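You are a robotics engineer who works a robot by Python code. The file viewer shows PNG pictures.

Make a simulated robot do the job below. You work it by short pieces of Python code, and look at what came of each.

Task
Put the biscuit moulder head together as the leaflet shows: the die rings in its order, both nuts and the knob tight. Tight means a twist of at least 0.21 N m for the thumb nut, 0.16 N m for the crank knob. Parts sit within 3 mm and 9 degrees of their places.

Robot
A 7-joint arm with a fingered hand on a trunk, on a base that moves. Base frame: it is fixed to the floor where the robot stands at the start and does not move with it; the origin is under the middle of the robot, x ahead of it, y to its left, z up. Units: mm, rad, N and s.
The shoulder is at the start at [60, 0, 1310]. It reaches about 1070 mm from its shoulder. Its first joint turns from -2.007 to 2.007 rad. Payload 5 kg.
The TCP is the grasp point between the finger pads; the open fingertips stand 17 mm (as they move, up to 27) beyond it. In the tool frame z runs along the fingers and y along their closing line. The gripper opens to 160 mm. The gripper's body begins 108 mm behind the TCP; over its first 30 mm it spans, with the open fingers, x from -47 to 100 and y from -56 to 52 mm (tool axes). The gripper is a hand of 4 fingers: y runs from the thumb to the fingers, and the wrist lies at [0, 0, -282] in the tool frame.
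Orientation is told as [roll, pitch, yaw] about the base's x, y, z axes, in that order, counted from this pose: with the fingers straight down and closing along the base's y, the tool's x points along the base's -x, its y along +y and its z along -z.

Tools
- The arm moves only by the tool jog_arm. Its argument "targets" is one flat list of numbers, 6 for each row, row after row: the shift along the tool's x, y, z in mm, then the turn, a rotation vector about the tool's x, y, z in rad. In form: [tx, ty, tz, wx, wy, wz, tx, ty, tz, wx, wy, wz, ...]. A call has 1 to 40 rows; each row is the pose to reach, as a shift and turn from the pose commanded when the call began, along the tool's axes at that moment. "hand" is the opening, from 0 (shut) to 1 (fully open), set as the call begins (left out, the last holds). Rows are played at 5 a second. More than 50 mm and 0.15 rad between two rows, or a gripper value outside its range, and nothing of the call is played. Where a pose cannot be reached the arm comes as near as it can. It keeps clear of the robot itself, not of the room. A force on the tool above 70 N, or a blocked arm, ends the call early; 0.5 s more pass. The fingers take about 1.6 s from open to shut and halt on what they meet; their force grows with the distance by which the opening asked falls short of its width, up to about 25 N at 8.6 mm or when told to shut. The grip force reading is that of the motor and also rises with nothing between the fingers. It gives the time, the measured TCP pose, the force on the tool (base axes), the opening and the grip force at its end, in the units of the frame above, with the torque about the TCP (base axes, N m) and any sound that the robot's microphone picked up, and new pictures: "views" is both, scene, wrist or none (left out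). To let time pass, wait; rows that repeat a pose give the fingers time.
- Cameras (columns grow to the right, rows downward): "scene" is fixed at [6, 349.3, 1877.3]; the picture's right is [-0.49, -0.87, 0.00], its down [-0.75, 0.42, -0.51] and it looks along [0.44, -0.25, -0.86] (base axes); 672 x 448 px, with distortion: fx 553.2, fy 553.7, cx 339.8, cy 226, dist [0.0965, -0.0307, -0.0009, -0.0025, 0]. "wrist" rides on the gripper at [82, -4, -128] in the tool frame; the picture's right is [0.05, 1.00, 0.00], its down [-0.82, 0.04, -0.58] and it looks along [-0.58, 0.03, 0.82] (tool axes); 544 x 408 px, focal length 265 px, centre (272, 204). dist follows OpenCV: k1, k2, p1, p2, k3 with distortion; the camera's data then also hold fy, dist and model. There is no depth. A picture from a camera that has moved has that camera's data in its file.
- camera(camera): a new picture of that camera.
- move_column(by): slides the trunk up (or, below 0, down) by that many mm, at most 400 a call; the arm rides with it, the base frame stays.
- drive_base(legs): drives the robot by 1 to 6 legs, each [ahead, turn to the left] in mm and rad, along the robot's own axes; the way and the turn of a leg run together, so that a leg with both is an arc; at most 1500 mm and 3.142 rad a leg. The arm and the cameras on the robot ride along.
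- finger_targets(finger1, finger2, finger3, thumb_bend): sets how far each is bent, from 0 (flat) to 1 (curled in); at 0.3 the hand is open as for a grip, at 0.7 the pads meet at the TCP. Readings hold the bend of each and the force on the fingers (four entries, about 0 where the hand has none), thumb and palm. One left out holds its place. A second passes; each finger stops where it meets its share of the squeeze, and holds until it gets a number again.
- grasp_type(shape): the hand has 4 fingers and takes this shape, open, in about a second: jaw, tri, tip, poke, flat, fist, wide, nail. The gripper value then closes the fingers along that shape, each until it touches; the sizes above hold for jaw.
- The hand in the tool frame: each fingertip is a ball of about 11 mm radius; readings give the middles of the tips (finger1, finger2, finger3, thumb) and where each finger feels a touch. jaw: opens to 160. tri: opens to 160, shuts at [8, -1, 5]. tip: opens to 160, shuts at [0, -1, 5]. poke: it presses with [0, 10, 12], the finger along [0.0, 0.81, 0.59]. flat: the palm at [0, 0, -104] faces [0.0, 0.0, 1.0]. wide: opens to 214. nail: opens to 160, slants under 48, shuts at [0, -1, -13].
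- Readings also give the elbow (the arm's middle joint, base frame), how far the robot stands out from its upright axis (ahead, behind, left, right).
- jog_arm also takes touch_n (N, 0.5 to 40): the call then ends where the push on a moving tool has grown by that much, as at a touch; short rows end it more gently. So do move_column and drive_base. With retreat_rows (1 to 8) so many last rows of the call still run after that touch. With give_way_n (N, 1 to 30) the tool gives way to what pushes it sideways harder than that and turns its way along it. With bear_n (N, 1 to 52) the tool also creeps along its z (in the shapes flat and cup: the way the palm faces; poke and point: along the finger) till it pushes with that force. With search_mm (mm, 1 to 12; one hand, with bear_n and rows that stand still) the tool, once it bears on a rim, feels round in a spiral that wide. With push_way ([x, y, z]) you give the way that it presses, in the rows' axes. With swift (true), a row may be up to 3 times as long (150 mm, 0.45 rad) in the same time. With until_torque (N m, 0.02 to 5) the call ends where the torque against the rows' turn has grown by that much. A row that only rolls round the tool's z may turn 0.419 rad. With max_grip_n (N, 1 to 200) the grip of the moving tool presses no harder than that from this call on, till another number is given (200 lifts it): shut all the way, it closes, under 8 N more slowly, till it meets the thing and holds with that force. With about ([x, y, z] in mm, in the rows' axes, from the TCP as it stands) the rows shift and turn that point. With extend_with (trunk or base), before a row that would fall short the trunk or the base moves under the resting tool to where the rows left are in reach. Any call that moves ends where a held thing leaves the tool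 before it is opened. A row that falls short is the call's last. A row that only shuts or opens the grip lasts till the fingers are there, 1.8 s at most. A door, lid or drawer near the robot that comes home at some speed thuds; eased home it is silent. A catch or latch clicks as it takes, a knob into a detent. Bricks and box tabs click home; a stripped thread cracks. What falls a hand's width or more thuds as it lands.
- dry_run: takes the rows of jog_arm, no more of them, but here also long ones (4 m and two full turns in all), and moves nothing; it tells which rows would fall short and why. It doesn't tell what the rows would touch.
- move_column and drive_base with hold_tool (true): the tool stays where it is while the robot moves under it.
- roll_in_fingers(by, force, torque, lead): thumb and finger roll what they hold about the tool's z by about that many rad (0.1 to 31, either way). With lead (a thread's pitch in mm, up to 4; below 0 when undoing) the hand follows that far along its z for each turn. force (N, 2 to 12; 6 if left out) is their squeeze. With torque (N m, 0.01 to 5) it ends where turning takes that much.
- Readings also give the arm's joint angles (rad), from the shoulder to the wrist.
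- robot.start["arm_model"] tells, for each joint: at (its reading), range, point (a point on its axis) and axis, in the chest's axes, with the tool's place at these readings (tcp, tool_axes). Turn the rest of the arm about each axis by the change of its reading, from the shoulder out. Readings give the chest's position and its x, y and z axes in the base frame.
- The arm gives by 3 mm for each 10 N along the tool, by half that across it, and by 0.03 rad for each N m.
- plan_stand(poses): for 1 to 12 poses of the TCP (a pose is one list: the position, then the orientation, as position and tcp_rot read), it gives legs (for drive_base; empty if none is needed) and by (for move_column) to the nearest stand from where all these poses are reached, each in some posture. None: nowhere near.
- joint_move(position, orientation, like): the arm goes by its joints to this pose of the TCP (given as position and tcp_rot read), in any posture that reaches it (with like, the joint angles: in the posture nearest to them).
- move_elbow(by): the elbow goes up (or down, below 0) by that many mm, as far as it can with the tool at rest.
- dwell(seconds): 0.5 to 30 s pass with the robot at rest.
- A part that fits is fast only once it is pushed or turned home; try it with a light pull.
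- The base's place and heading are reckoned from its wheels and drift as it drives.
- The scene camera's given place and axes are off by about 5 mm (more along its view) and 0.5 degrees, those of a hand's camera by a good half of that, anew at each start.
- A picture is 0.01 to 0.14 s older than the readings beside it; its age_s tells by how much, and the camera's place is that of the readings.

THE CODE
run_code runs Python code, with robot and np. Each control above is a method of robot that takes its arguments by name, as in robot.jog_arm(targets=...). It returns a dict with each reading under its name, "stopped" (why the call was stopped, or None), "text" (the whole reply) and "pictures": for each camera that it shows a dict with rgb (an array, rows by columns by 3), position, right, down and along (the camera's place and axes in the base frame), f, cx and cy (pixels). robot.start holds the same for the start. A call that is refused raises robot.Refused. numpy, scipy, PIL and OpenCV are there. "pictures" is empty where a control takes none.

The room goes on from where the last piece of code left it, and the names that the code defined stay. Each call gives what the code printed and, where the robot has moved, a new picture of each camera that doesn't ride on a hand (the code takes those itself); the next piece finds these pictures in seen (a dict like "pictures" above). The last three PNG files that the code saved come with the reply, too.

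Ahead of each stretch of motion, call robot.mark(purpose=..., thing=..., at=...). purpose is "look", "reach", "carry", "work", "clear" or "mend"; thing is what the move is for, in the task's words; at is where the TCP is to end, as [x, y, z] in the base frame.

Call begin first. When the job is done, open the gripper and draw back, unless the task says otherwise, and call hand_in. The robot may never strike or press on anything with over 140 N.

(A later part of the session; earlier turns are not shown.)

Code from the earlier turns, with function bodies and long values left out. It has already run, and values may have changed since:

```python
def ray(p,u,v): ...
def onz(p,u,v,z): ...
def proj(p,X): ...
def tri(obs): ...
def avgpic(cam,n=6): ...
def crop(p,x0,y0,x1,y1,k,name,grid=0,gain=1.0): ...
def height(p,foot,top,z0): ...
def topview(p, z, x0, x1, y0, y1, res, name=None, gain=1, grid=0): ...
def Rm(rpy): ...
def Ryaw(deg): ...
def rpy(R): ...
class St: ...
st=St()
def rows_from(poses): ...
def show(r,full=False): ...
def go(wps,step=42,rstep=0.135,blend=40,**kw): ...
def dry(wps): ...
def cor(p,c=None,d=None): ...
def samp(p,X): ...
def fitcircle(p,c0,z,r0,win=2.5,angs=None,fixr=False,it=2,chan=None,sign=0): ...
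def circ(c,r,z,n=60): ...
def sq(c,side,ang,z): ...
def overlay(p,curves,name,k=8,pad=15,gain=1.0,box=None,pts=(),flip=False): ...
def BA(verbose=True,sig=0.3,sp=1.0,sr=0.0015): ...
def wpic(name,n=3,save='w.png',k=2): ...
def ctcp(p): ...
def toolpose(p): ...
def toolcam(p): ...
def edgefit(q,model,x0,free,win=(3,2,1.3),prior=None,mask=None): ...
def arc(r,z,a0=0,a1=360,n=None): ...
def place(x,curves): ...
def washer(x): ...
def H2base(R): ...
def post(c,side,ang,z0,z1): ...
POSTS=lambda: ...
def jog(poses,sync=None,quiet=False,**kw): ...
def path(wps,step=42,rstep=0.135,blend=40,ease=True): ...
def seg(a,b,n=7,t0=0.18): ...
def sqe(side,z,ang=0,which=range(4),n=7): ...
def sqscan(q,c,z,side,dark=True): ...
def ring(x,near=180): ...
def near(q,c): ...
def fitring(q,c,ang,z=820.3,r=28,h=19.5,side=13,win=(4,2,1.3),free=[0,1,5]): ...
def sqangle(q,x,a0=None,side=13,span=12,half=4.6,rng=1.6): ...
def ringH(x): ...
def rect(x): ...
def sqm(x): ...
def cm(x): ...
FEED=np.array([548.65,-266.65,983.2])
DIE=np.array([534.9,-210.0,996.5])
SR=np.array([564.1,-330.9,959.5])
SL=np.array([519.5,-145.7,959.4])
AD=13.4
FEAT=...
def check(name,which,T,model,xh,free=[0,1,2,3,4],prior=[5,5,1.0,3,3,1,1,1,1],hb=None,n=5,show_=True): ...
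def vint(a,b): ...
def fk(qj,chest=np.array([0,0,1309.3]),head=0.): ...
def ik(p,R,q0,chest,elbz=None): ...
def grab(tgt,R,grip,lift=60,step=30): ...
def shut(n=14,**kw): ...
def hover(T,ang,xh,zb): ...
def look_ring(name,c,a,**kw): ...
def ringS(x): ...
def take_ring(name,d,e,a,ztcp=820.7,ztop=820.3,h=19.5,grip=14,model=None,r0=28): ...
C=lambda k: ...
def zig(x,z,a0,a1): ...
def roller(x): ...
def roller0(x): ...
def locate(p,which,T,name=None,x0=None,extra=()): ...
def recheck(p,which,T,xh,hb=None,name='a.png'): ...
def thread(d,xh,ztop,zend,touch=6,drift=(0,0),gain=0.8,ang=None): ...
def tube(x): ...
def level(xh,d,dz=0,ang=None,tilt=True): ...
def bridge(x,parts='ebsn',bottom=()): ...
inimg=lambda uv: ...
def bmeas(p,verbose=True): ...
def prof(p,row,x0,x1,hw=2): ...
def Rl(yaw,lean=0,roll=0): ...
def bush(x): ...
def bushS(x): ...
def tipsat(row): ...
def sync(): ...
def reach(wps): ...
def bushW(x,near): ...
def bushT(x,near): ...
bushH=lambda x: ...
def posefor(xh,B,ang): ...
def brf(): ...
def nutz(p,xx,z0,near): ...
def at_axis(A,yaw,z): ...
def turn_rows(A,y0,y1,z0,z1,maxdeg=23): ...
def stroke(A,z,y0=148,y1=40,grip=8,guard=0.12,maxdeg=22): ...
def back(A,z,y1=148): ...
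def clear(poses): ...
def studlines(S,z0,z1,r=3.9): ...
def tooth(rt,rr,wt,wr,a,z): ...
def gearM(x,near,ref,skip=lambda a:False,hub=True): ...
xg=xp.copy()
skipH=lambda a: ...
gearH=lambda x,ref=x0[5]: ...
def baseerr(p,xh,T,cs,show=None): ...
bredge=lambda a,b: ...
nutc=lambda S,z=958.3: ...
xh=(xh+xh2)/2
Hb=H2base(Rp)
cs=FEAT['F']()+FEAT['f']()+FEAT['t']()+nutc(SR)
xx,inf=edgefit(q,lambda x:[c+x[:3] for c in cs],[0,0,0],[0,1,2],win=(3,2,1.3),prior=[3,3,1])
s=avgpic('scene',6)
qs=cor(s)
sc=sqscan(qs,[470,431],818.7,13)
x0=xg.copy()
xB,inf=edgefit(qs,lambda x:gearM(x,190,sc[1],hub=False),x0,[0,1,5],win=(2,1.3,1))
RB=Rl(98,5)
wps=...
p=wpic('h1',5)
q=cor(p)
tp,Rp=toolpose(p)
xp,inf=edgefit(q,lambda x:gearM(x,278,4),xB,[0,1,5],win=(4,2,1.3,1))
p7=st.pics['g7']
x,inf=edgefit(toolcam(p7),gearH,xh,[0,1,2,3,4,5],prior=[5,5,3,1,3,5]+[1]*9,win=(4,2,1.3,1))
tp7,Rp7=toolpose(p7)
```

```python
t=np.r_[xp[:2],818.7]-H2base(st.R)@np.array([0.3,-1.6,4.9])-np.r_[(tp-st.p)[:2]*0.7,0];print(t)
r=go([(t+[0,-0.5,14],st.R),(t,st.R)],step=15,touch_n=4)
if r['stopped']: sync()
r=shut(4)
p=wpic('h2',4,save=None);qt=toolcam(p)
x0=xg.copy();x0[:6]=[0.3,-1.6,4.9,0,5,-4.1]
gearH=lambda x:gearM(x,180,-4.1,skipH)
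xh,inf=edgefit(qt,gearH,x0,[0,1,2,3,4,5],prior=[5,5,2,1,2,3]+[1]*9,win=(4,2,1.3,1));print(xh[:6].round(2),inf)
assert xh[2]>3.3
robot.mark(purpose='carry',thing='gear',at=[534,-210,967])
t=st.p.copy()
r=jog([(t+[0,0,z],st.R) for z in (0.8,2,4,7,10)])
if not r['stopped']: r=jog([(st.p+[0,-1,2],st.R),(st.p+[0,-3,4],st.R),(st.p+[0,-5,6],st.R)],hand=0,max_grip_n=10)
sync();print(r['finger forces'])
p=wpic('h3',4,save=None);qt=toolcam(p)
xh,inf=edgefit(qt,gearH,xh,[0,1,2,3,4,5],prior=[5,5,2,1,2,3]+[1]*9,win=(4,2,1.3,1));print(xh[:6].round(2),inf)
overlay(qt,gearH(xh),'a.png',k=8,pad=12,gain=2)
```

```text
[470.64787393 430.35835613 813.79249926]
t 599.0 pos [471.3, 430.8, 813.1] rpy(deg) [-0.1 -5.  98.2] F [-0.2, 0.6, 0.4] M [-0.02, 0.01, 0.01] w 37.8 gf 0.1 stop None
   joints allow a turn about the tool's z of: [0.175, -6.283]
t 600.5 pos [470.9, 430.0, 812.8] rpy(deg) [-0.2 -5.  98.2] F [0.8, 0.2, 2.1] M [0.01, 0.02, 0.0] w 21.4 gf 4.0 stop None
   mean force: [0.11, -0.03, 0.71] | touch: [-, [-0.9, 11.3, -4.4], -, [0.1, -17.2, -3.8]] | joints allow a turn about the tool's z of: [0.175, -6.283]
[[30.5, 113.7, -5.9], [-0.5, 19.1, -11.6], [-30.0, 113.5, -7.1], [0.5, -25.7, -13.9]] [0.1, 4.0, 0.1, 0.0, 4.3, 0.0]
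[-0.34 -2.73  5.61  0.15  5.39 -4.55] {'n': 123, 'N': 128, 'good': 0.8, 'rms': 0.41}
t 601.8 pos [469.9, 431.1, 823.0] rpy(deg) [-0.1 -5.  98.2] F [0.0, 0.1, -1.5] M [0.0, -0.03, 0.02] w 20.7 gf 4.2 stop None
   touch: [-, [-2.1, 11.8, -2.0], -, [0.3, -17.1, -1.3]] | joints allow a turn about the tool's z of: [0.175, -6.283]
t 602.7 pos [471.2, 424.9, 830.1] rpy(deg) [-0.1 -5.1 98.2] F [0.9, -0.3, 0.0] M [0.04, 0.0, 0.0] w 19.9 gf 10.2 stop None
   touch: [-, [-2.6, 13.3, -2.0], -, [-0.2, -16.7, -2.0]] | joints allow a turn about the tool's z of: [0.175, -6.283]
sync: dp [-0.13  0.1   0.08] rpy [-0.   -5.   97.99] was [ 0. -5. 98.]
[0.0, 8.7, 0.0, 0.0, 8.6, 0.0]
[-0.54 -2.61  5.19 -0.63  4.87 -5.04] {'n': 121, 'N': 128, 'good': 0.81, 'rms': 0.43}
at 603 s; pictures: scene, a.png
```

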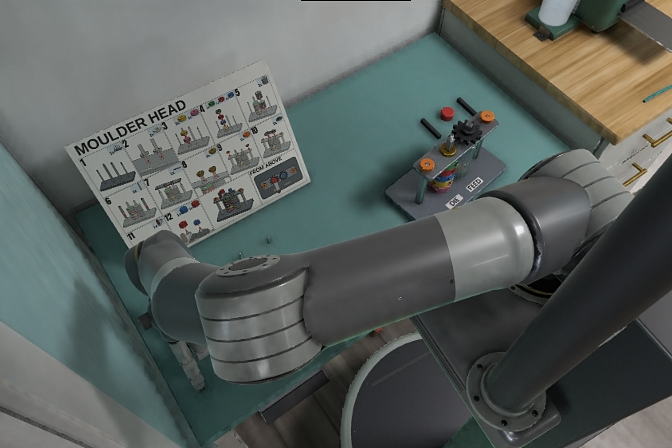

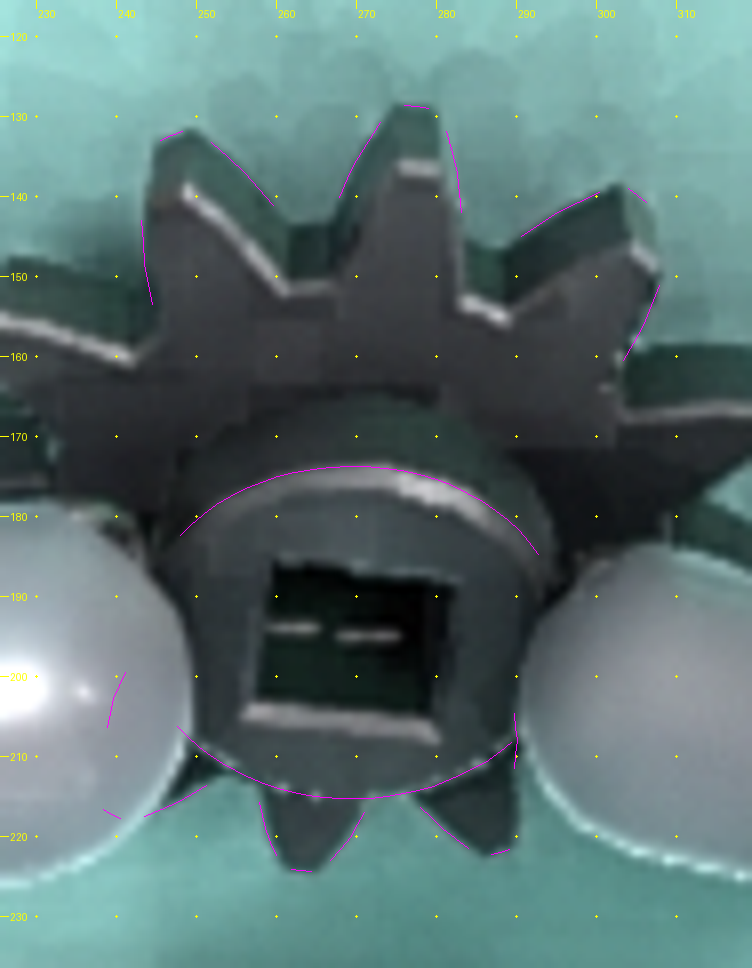

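```python
tgt,R=posefor(xh,np.r_[DIE[:2],1001],90+AD);print(tgt,np.degrees(rpy(R)))
wps=[(np.array([475,395,880.]),Rl(99,5)),(np.array([505,60,1028.]),Rl(104,5)),(np.r_[tgt[:2],1030],R),(tgt,R)]
r=go(wps,step=36)
sync()
p=wpic('h4',5);qt=toolcam(p)
xh2,inf=edgefit(qt,gearH,xh,[0,1,2,3,4,5],prior=[5,5,1,1,2,3]+[1]*9,win=(2,1.3,1));print(xh2[:6].round(2),inf)
d=baseerr(p,xh2,DIE,FEAT['f']()+FEAT['F']()+nutc(SR)[:1]*0,'a.png')
```

```text
[ 532.06091292 -209.91462383 1014.6058145 ] [  0.63211053  -4.86512728 108.38577907]
t 607.5 pos [532.0, -210.7, 1015.0] rpy(deg) [  0.7  -4.8 108.1] F [0.4, -0.9, -0.2] M [0.0, 0.0, -0.01] w 19.4 gf 9.6 stop None
   touch: [-, [-1.8, 12.0, -2.4], -, [0.6, -17.3, -1.4]] | joints allow a turn about the tool's z of: [2.618, -5.934]
sync: dp [0.22 0.06 0.1 ] rpy [  0.64  -4.86 108.39] was [  0.63  -4.87 108.39]
[-0.55 -2.94  5.11 -0.29  4.42 -5.18] {'n': 124, 'N': 128, 'good': 0.81, 'rms': 0.43}
base [-0.45 -0.43  0.  ] {'n': 61, 'N': 76, 'good': 0.85, 'rms': 0.5} err [-0.04 -0.48  4.2 ] tp-cmd [-0.9 -1.1 -0.3]
at 608 s; pictures: scene, w.png, a.png
```

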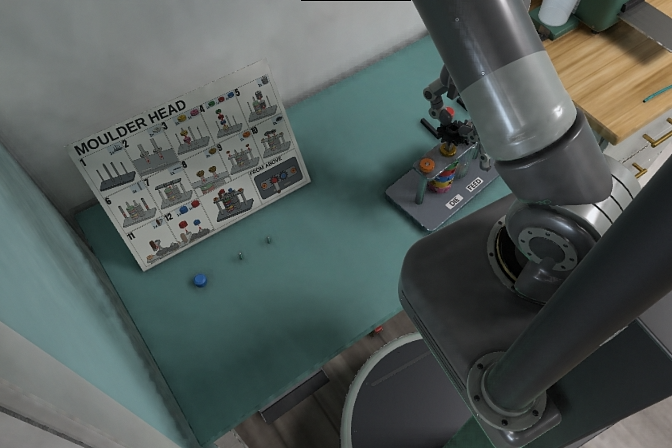

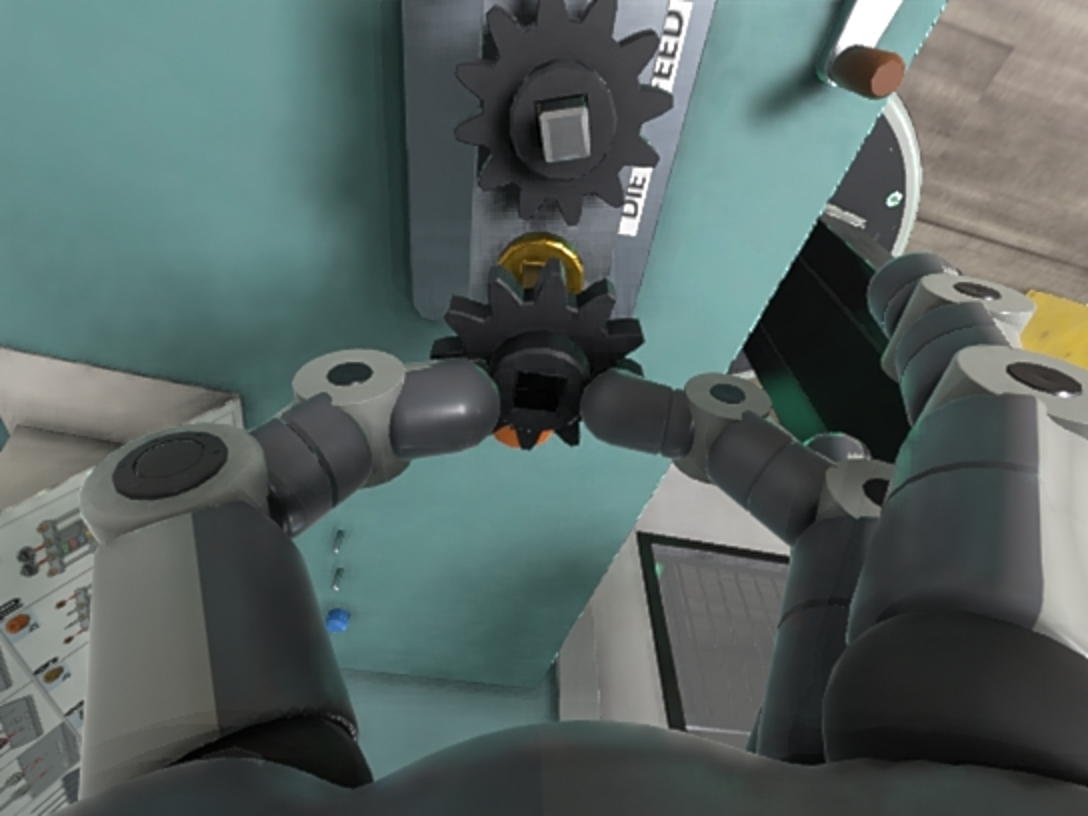

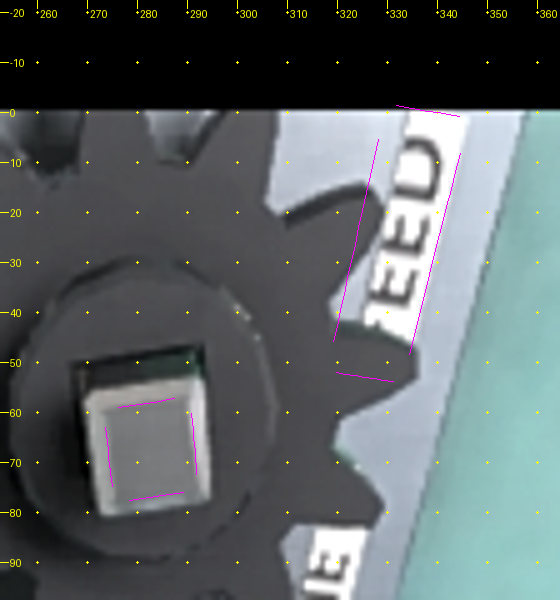

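```python
xh=(xh+xh2)/2;xh[:3]=xh2[:3]
B=st.p+H2base(st.R)@place(xh2,[np.array([[0,0,-18.7]])])[0][0]+np.r_[d[:2],0]+[-0.1,0.4,0]
t,R=posefor(xh,B,90+AD+0.2);off=t[2]-B[2];print(t,B)
zs=[996,990,986,984,982.5,981,978.5,973,966,963.5,962,960,957,954.5,953,951.5,950]
r=jog([(np.r_[t[:2],z+off],R) for z in zs],touch_n=4)
sync();print('bottom z',st.p[2]-off,r['finger forces'])
p=wpic('h5',5);qt=toolcam(p)
x,inf=edgefit(qt,gearH,xh,[0,1,2,3,4,5],prior=[5,5,1,1,3,3]+[1]*9,win=(3,2,1.3,1));print(x[:6].round(2),inf)
crop(p,205,60,345,260,5,'a.png',0,2.0)
```

```text
[ 532.09378385 -208.90322238 1014.69680313] [ 535.22498874 -208.86221607 1001.02579048]
t 610.2 pos [533.8, -209.3, 984.3] rpy(deg) [  0.6  -4.9 108.7] F [-0.2, -0.1, 0.5] M [0.0, -0.01, 0.01] w 18.3 gf 9.7 stop stopped in row 10: the force on the tool changed by as much as was asked; the commanded pose now lies on the row's line, as far along as the tool got
   touch: [-, [-1.7, 11.9, -1.6], -, [1.8, -17.2, -1.8]] | joints allow a turn about the tool's z of: [2.443, -6.109] | stopped in row 10: the force on the tool changed by as much as was asked; the commanded pose now lies on the row's line, as far along as the tool got
sync: dp [-0.3  -0.   -0.49] rpy [  0.47  -4.64 108.67] was [  0.46  -4.64 108.67]
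bottom z 970.058348031701 [0.1, 8.2, 0.0, 0.1, 8.0, 0.0]
[ 0.37 -2.42  1.43 -0.38  5.16 -7.29] {'n': 118, 'N': 128, 'good': 0.69, 'rms': 0.54}
at 610 s; pictures: scene, w.png, a.png
```

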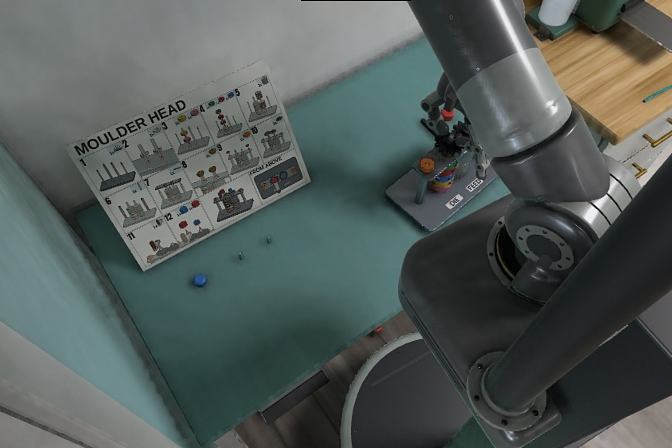

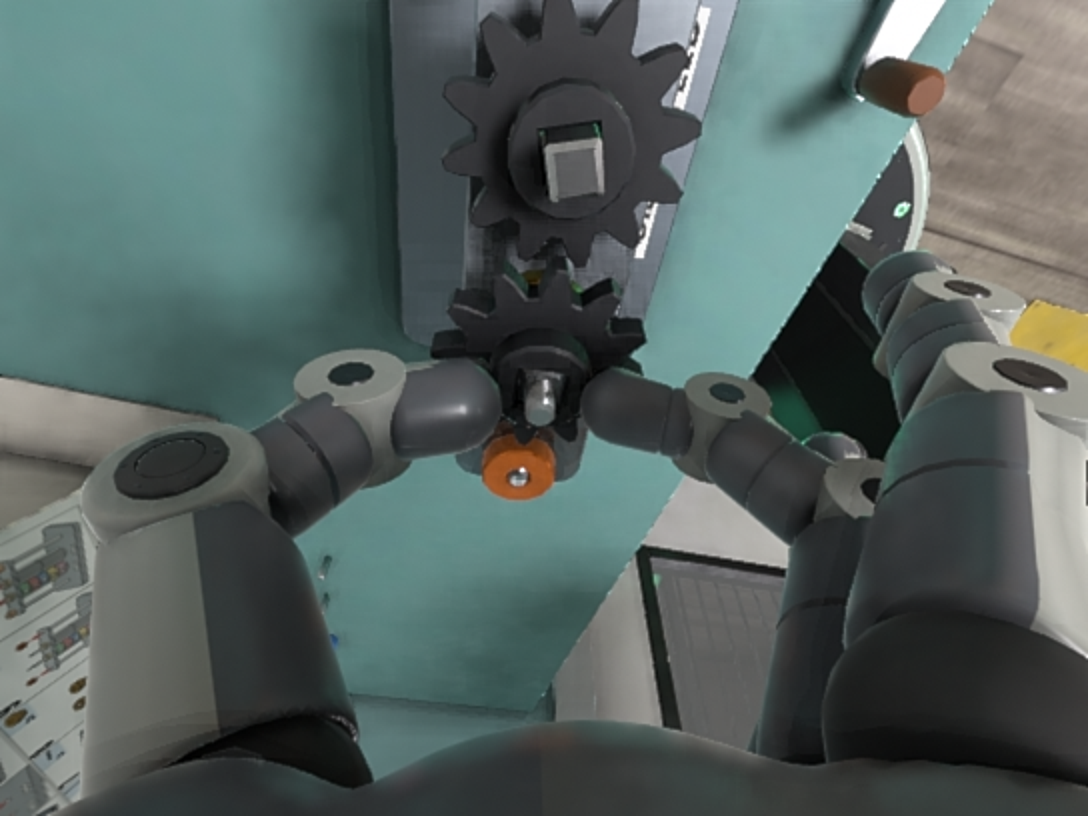

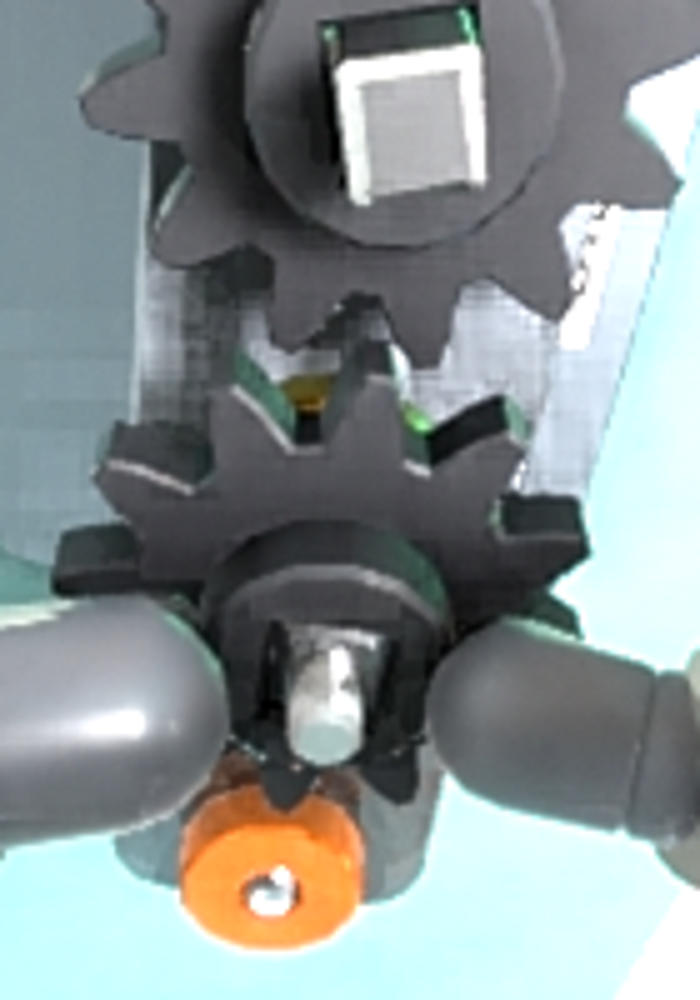

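```python
p=wpic('h5',10,save=None);qt=toolcam(p);q=cor(p);tp,Rp=toolpose(p);Hb=H2base(Rp)
x,inf=edgefit(qt,gearH,x,[0,1,2,3,4,5],prior=[5,5,5,3,5,5]+[1]*9,win=(2,1.3,1));print(x[:6].round(2),inf)
xx,inf=edgefit(q,lambda x:[c+x[:3] for c in FEAT['f']()+FEAT['t']()+nutc(SL,958.8)],[0,0,0],[0,1,2],win=(3,2,1.3),prior=[3,3,1]);print(xx.round(2),inf,tp)
print('gear top',(tp+Hb@x[:3]-xx-DIE).round(2),'bottom',(tp+Hb@place(x,[np.array([[0,0,-18.7]])])[0][0]-xx-DIE).round(2))
g_=(np.clip(p['rgb']/255.,0,1)**0.5*255*1.3).clip(0,255).astype(np.uint8)
pp=dict(q);pp['rgb']=g_
overlay(pp,[c@Hb.T+tp for c in gearH(x)+place(x,sqe(13,-0.7))]+[c+xx for c in FEAT['d']()],'a.png',k=10,box=(225,115,325,225),gain=1)
crop(g_,248,168,294,218,20,'b.png')
print(st.r['text'])
```

```text
[ 0.19 -2.47  1.73 -0.53  5.3  -7.37] {'n': 120, 'N': 128, 'good': 0.72, 'rms': 0.55}
[ 0.77 -0.53  1.81] {'n': 110, 'N': 110, 'good': 0.69, 'rms': 0.57} [ 533.03719332 -210.80156283  984.19139314]
gear top [ -0.3    0.57 -12.4 ] bottom [ -0.25   0.42 -31.1 ]
t: 610.2
position: [533.8, -209.3, 984.3]
tcp_rot: [0.011, -0.085, 1.897]
wrist_force: [-0.2, -0.1, 0.5]
moment: [0.0, -0.01, 0.01]
gripper_width: 18.3
finger_force: 9.7
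shape: nail
bend: [0.27, 0.71, 0.27, 0.54]
finger forces: [0.1, 8.2, 0.0, 0.1, 8.0, 0.0]
fingertips: [[29.7, 93.7, 4.3], [0.0, 19.2, -10.9], [-29.7, 94.1, 4.0], [-0.7, -25.6, -13.8]]
touch: [-, [-1.7, 11.9, -1.6], -, [1.8, -17.2, -1.8]]
joint angles: [-0.356, 0.824, -0.894, 2.246, 0.904, 0.874, 1.196]
elbow: [468.8, 17.9, 1563.6]
joints allow a turn about the tool's z of: [2.443, -6.109]
trunk travel left (down, up): [-927.0, 63.0]
robot x, y, heading: [115.2, -60.2, 0.005]
stands out: [509.0, 302.0, 345.0, 345.0]
chest position: [114.8, -59.5, 1317.9]
chest axes: [[1.0, 0.0019, -0.0002], [-0.0019, 1.0, 0.0], [0.0002, 0.0, 1.0]]
stopped in row 10: the force on the tool changed by as much as was asked; the commanded pose now lies on the row's line, as far along as the tool got
at 610 s; pictures: a.png, b.png
```

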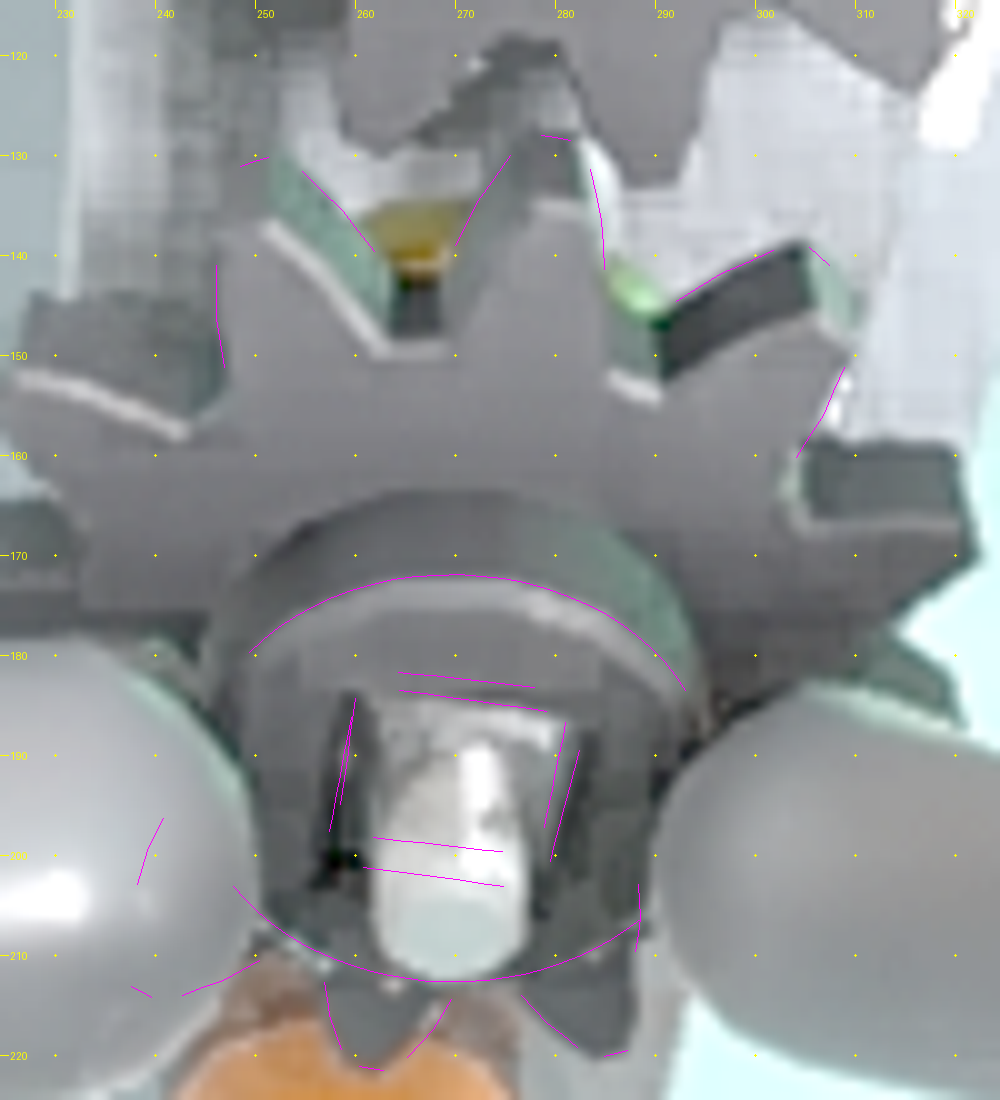

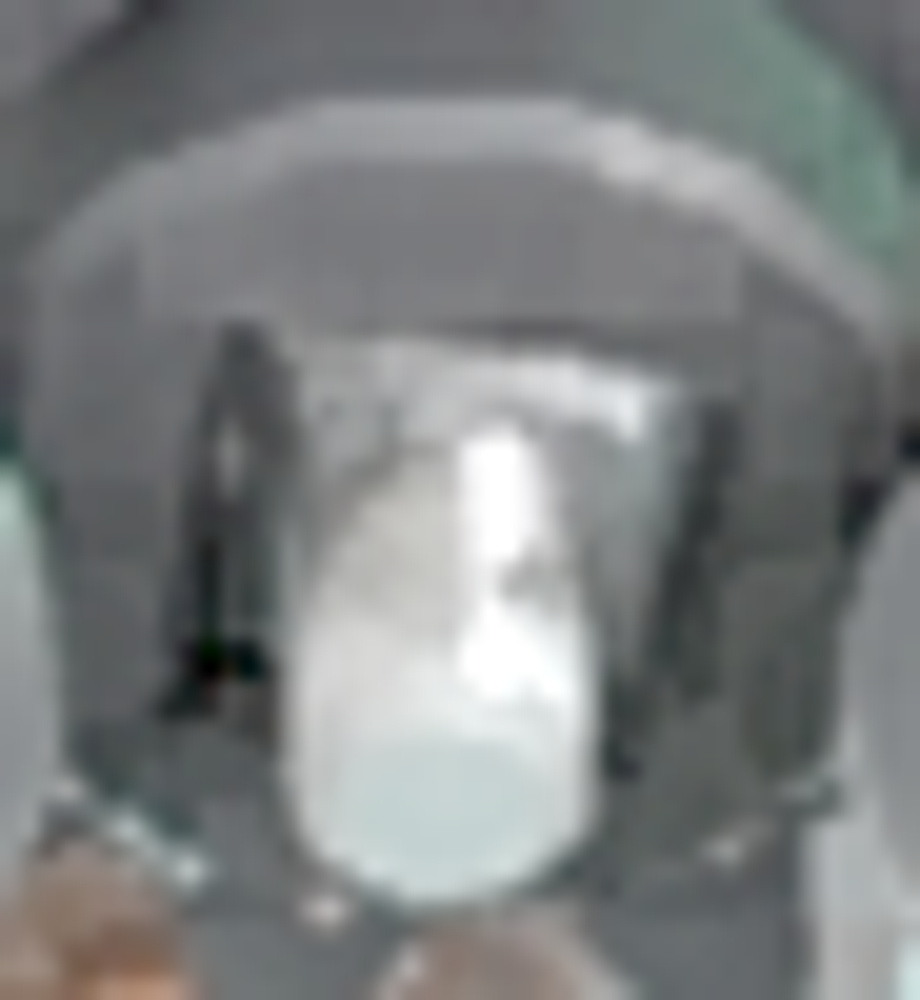

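```python
xh=x.copy()
B=st.p+H2base(st.R)@place(xh,[np.array([[0,0,-18.7]])])[0][0]+[0.1,-0.3,0]
t,R=posefor(xh,B,90+AD-0.4);off=t[2]-B[2];print(t,B)
zs=[B[2]-0.5,964.5,963,961.5,960,958,956,954.5,953,951.5,950,948.5]
r=jog([(np.r_[t[:2],z+off],R) for z in zs],touch_n=5)
sync();print('bottom z',st.p[2]-off,r['finger forces'])
p=wpic('h6',6);qt=toolcam(p)
x,inf=edgefit(qt,gearH,xh,[0,1,2,3,4,5],prior=[5,5,3,1,3,3]+[1]*9,win=(3,2,1.3,1));print(x[:6].round(2),inf)
crop(p,195,40,365,260,5,'a.png',0,2.0)
```

```text
[ 531.99589003 -209.45071228  983.7331597 ] [ 534.31249608 -208.55434928  966.75326802]
t 613.0 pos [532.7, -209.7, 969.2] rpy(deg) [  0.5  -5.3 110.6] F [0.6, -0.3, 0.5] M [0.0, 0.01, -0.02] w 18.6 gf 10.5 stop stopped in row 12: the force on the tool changed by as much as was asked; the commanded pose now lies on the row's line, as far along as the tool got
   touch: [-, [-1.0, 12.0, -1.7], -, [3.0, -17.2, -2.3]] | joints allow a turn about the tool's z of: [2.269, -5.934] | stopped in row 12: the force on the tool changed by as much as was asked; the commanded pose now lies on the row's line, as far along as the tool got
sync: dp [ 0.25  0.16 -0.32] rpy [  0.53  -5.29 110.32] was [  0.54  -5.3  110.32]
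bottom z 951.8931206777494 [0.1, 8.8, 0.0, 0.0, 8.1, 0.0]
[-0.26 -2.44  2.13  0.11  4.83 -8.75] {'n': 115, 'N': 128, 'good': 0.62, 'rms': 0.58}
at 613 s; pictures: scene, w.png, a.png
```

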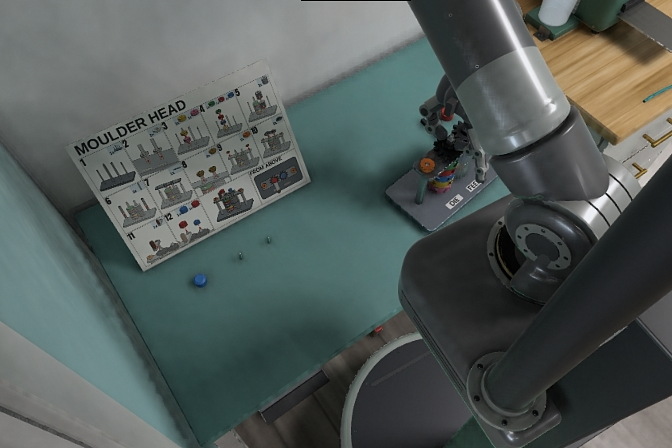

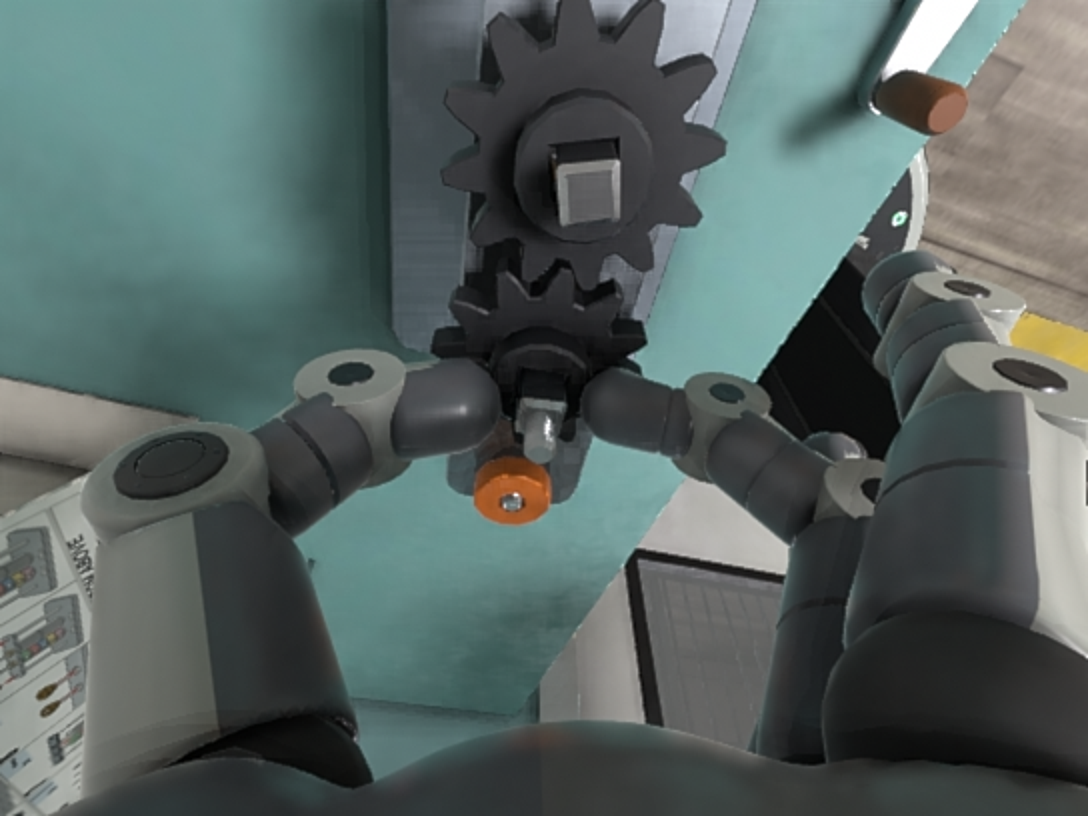

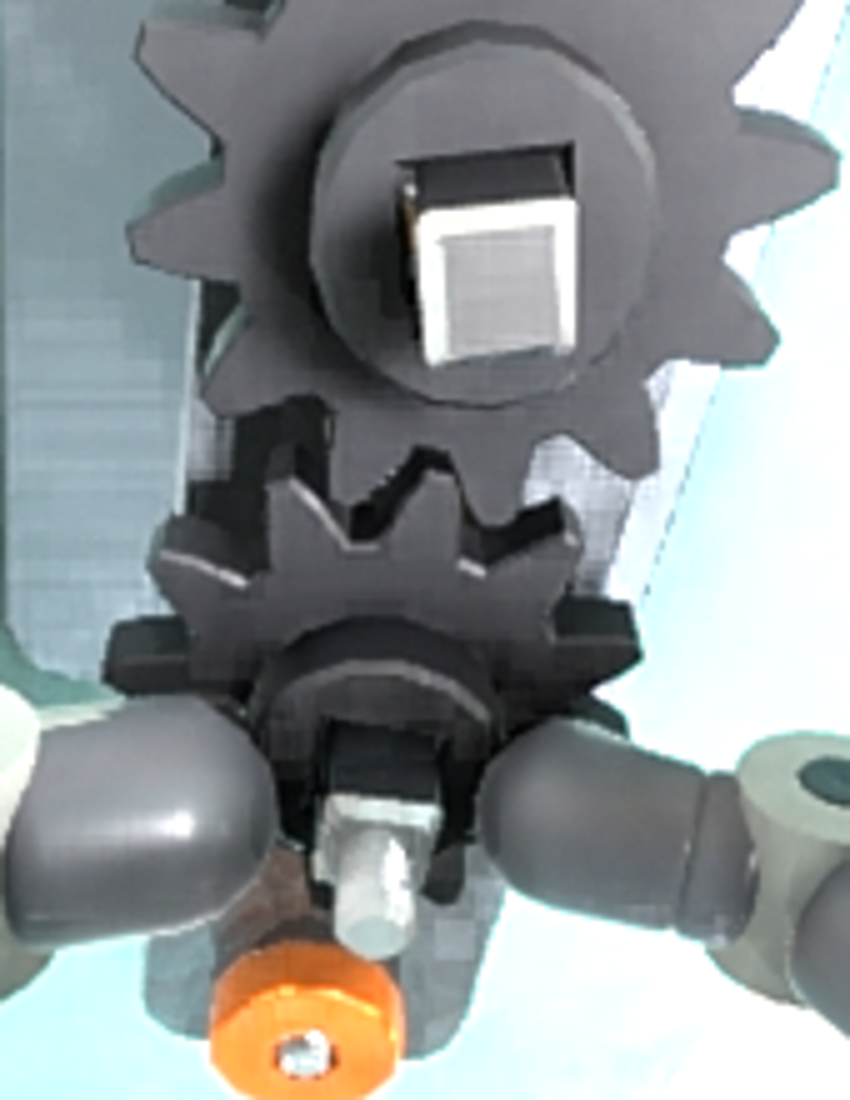

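```python
q=cor(p);tp,Rp=toolpose(p);Hb=H2base(Rp)
xx,inf=edgefit(q,lambda x:[c+x[:3] for c in FEAT['f']()+FEAT['t']()],[0,0,0],[0,1,2],win=(3,2,1.3),prior=[3,3,1]);print(xx.round(2),inf,tp)
x0=xg.copy();x0[:6]=[*(FEED[:2]+xx[:2]),972,0,0,119]
xf,inf=edgefit(q,lambda x:gearM(x,287,119,lambda a:abs(a)>140 or abs(a)<35,hub=True),x0,[0,1,2,5],win=(3,2,1.3));print('feed gear',(xf[:3]-xx).round(2),xf[5].round(2),inf)
print('die gear',(tp+Hb@x[:3]-xx).round(2),x[5]+np.degrees(rpy(Rp)[2]))
cH=np.array([414.3,-389.5]);u=np.array([406.5,-315.3])-cH;aC=np.degrees(np.arctan2(u[1],u[0]));u/=np.linalg.norm(u);gp=cH+46*u;print(aC,gp)
wps=[(np.array([532,-210,1018.]),Rl(109,4)),(np.array([445,-310,1005.]),Ryaw(100)),(np.r_[gp,872],Ryaw(aC)),(np.r_[gp,805],Ryaw(aC))]
print(reach(wps))
tp_=DIE[:2]+46*np.array([np.cos(np.radians(191.5)),np.sin(np.radians(191.5))])
print(reach(wps+[(np.r_[gp,900],Ryaw(100)),(np.array([440,-290,1020]),Ryaw(150)),(np.r_[tp_,1015],Ryaw(191.5)),(np.r_[tp_,976],Ryaw(191.5))]))
```

```text
[ 0.75 -0.77  2.2 ] {'n': 61, 'N': 61, 'good': 0.72, 'rms': 0.55} [ 532.93798073 -210.6534857   969.94768656]
feed gear [ 549.01 -266.43  971.42] 118.83 {'n': 151, 'N': 154, 'good': 0.77, 'rms': 0.54}
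die gear [ 534.66 -209.45  969.82] 101.69832110951437
96.00096670126652 [ 409.49091882 -343.75207395]
every row is in reach
every row is in reach
at 613 s; pictures: scene
```

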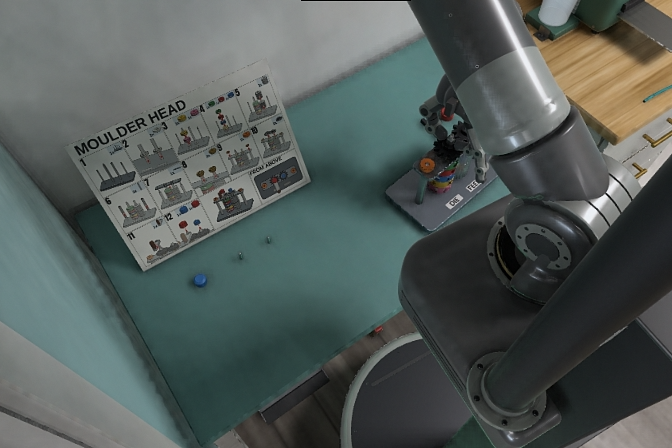

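```python
robot.mark(purpose='clear',thing='gear',at=[532,-210,1018])
r=jog([(st.p,st.R)],hand=0.24)
p=wpic('h7',10,save=None);q=cor(p);tp,Rp=toolpose(p)
def gfit(q,c,a,skip,near):
    x0=xg.copy();x0[:6]=[*c,971,0,0,a]
    return edgefit(q,lambda x:gearM(x,near,a,skip,hub=True),x0,[0,1,2,5],win=(3,2,1.3,1))
xf,i1=gfit(q,FEED[:2]+[0.5,-0.5],119,lambda a:abs(a)>140 or abs(a)<35,287)
xd,i2=gfit(q,DIE[:2]+[0.5,-0.5],101.7,lambda a:abs(a)<20 or 70<abs(a)<140,289)
print(xf[:6].round(2),i1,xd[:6].round(2),i2,np.linalg.norm((xf-xd)[:2]))
g_=(np.clip(p['rgb']/255.,0,1)**0.5*255*1.3).clip(0,255).astype(np.uint8);pp=dict(q);pp['rgb']=g_
overlay(pp,gearM(xf,287,119)+gearM(xd,289,101.7),'a.png',k=6,box=(205,30,375,235))
crop(g_,245,100,320,165,14,'b.png')
```

```text
t 614.6 pos [533.0, -209.1, 968.9] rpy(deg) [  0.5  -5.3 110.6] F [-0.2, -0.3, 0.2] M [0.04, -0.02, 0.02] w 38.4 gf 0.0 stop None
   mean force: [-0.04, -0.49, 0.17] | joints allow a turn about the tool's z of: [2.269, -5.934]
[ 549.6  -266.22  973.47    0.      0.    119.03] {'n': 151, 'N': 154, 'good': 0.76, 'rms': 0.5} [ 535.58 -210.    973.02    0.      0.    100.6 ] {'n': 133, 'N': 141, 'good': 0.64, 'rms': 0.56} 57.94282378606015
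at 615 s; pictures: scene, a.png, b.png
```

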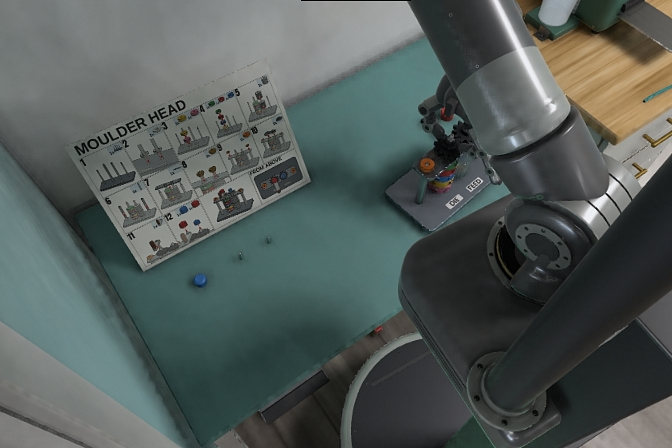

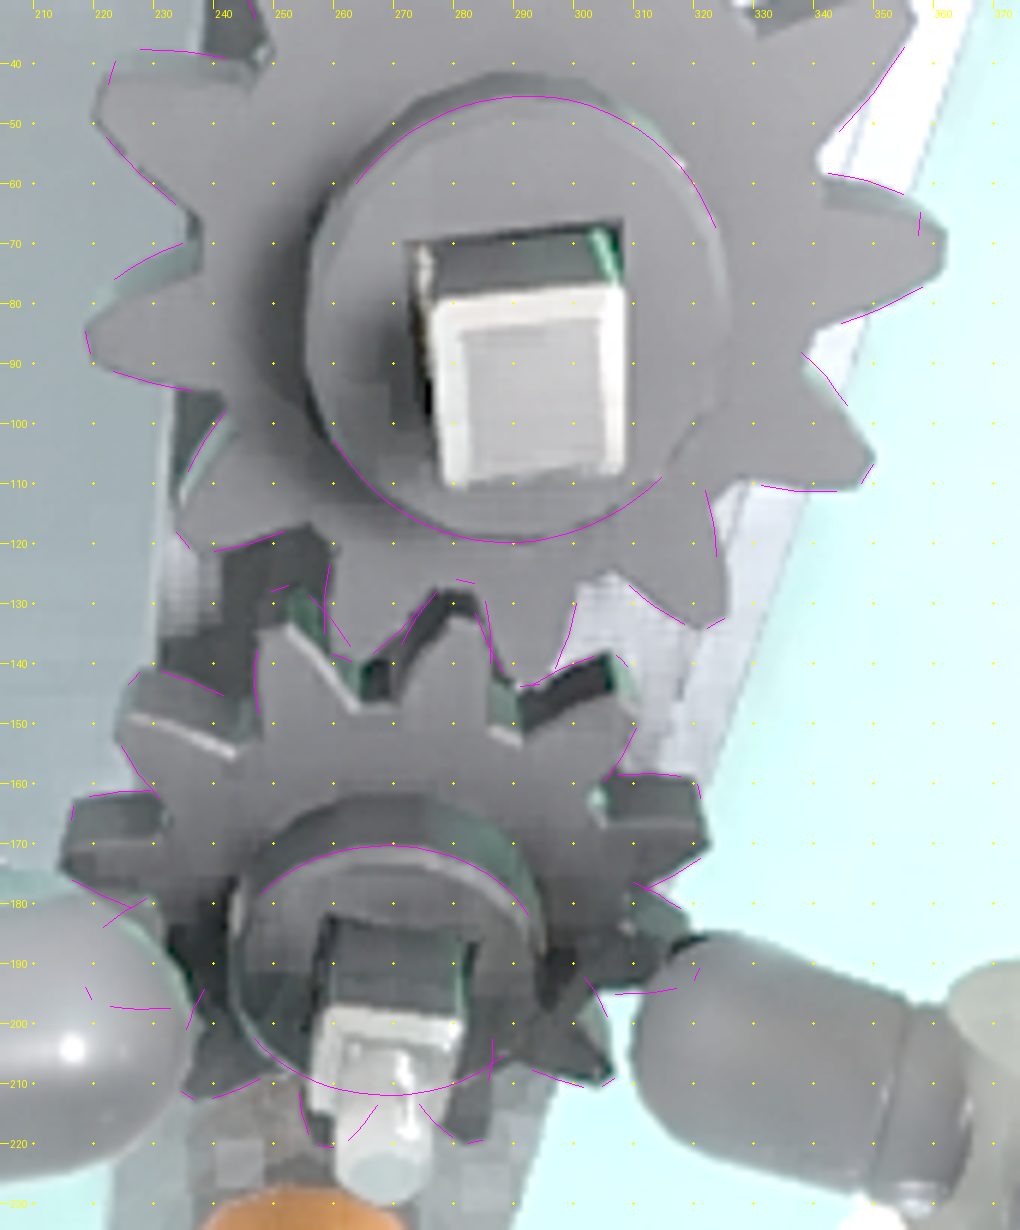

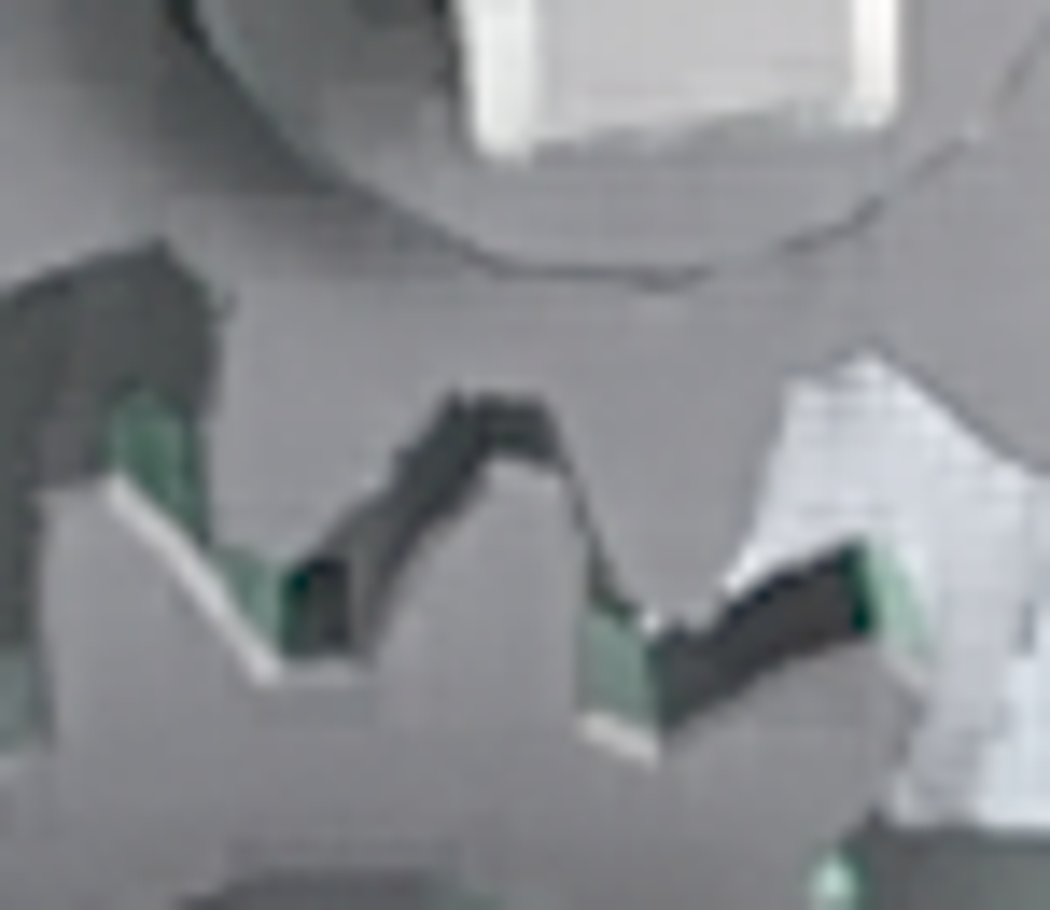

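```python
robot.mark(purpose='reach',thing='crank',at=[409,-344,806])
wps=[(np.array([532,-210,1018.]),Rl(109,4)),(np.array([445,-310,1005.]),Ryaw(100)),(np.r_[gp+[2,-8],880],Ryaw(aC)),(np.r_[gp+[1,-5],850],Ryaw(aC))]
r=go(wps,hand=0.215)
p=wpic('k1',8)
crop(p,215,10,335,260,4,'a.png',10,1.0)
```

```text
t 617.1 pos [410.7, -348.5, 848.3] rpy(deg) [ 0.2  0.1 96. ] F [-0.3, 0.7, -0.2] M [-0.02, 0.01, 0.0] w 34.2 gf 0.0 stop None
   joints allow a turn about the tool's z of: [2.443, -3.491]
at 617 s; pictures: scene, w.png, a.png
```

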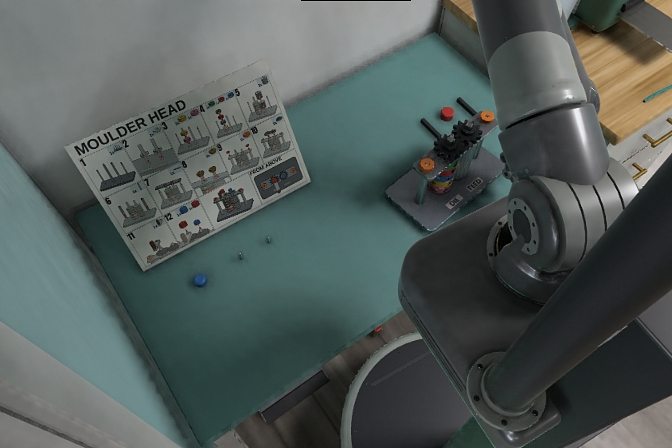

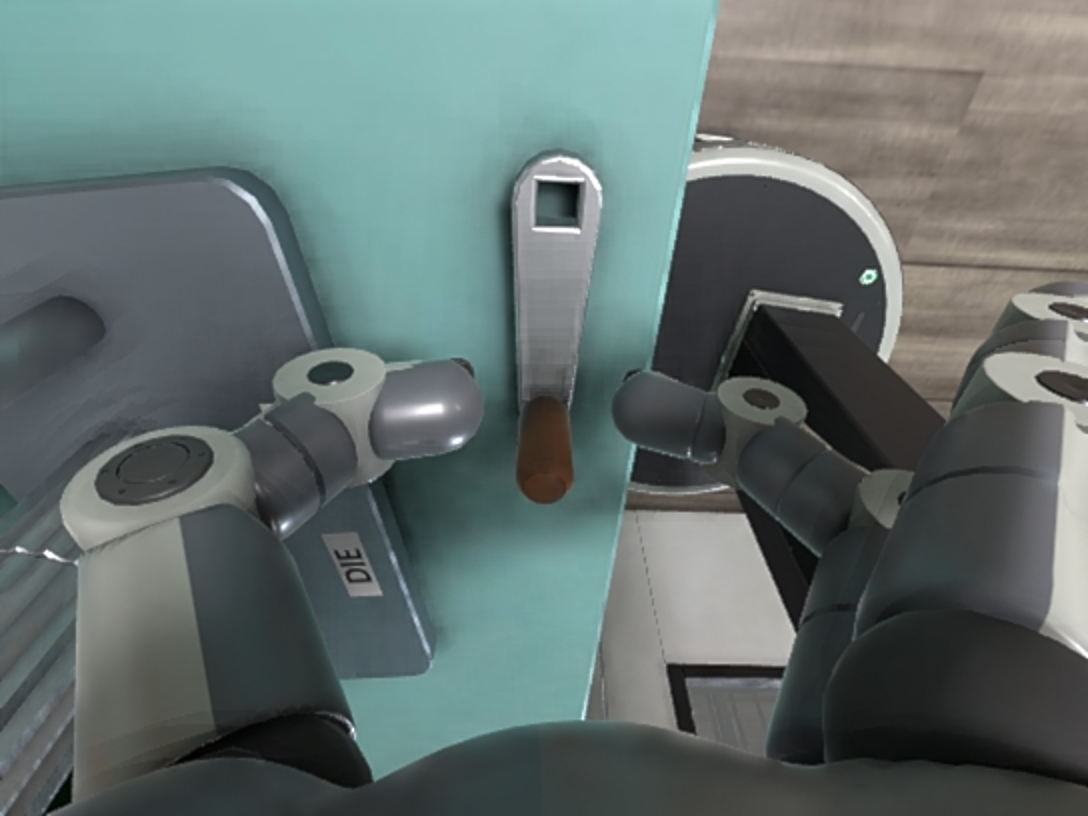

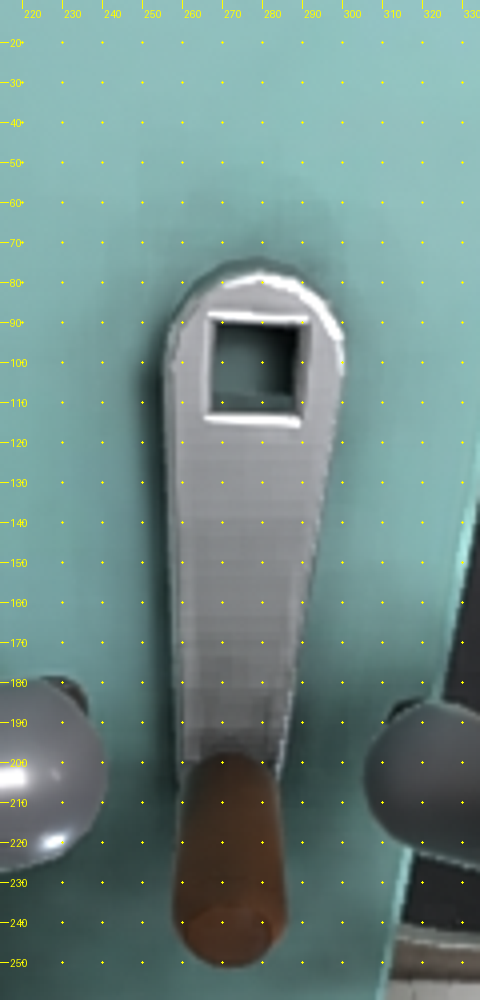

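```python
q=cor(p);tp,Rp=toolpose(p);print(tp-st.p)
def crank(x,xs=((5,66),),hand=True,hole=True):
    r1,r2,L=x[6],x[9],x[10];w=lambda t:r1+(r2-r1)*t/L
    cs=[arc(r1,-1.0,100,135,8),arc(r1,-1.0,225,260,8),arc(r1-1,0,150,210,12)]
    for a,b in xs: cs+=[seg([a,s_*w(a),-1],[b,s_*w(b),-1],int((b-a)/2),0) for s_ in(1,-1)]
    if hole: cs+=[seg([s_*(x[7]/2+1),-5,0],[s_*(x[7]/2+1),5,0],8,0) for s_ in(1,-1)]+[seg([-5,s_*x[7]/2,-1],[2,s_*x[7]/2,-1],8,0) for s_ in(1,-1)]
    if hand: cs+=[arc(x[12],x[11],-80,80,20)+[L,0,0]]
    return place(x,cs)
x0=np.array([414.3,-389.5,809.8,0,0,96,13.5,13,10,10,74.6,41.5,8.5])
xc,inf=edgefit(q,crank,x0,[0,1,5,6,9,12,10],win=(4,2,1.3,1));print(xc.round(2),inf)
overlay(q,crank(xc)+place(xc,[arc(xc[12],0,90,270)+[xc[10],0,0]]+sqe(13,-10)),'a.png',k=6,pad=10)
r1,r2,L=xc[6],xc[9],xc[10]
g=np.mgrid[-15:90:0.25,-15:15:0.25];xs_,ys_=g
m=((xs_>=0)&(xs_<=L)&(abs(ys_)<=r1+(r2-r1)*xs_/L))|(np.hypot(xs_,ys_)<r1)|(np.hypot(xs_-L,ys_)<r2);m&=~((abs(xs_)<6.5)&(abs(ys_)<6.5))
Va,xa=m.sum()/16*10,xs_[m].mean();Vh=np.pi*xc[12]**2*43
print(Va,xa,Vh,[(round(k,2),round((Va*xa+k*Vh*L)/(Va+k*Vh),1)) for k in (0.1,0.25,0.45,1)])
```

```text
[-0.02979298 -0.33501695 -1.49624121]
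[ 414.37 -390.01  809.8     0.      0.     96.05   13.69   13.     10.     10.01   78.28   41.5     7.29] {'n': 140, 'N': 140, 'good': 0.88, 'rms': 0.36}
21450.625 37.36546137933044 7170.29010099165 [(0.1, np.float64(38.7)), (0.25, np.float64(40.5)), (0.45, np.float64(42.7)), (1, np.float64(47.6))]
at 617 s; pictures: a.png
```

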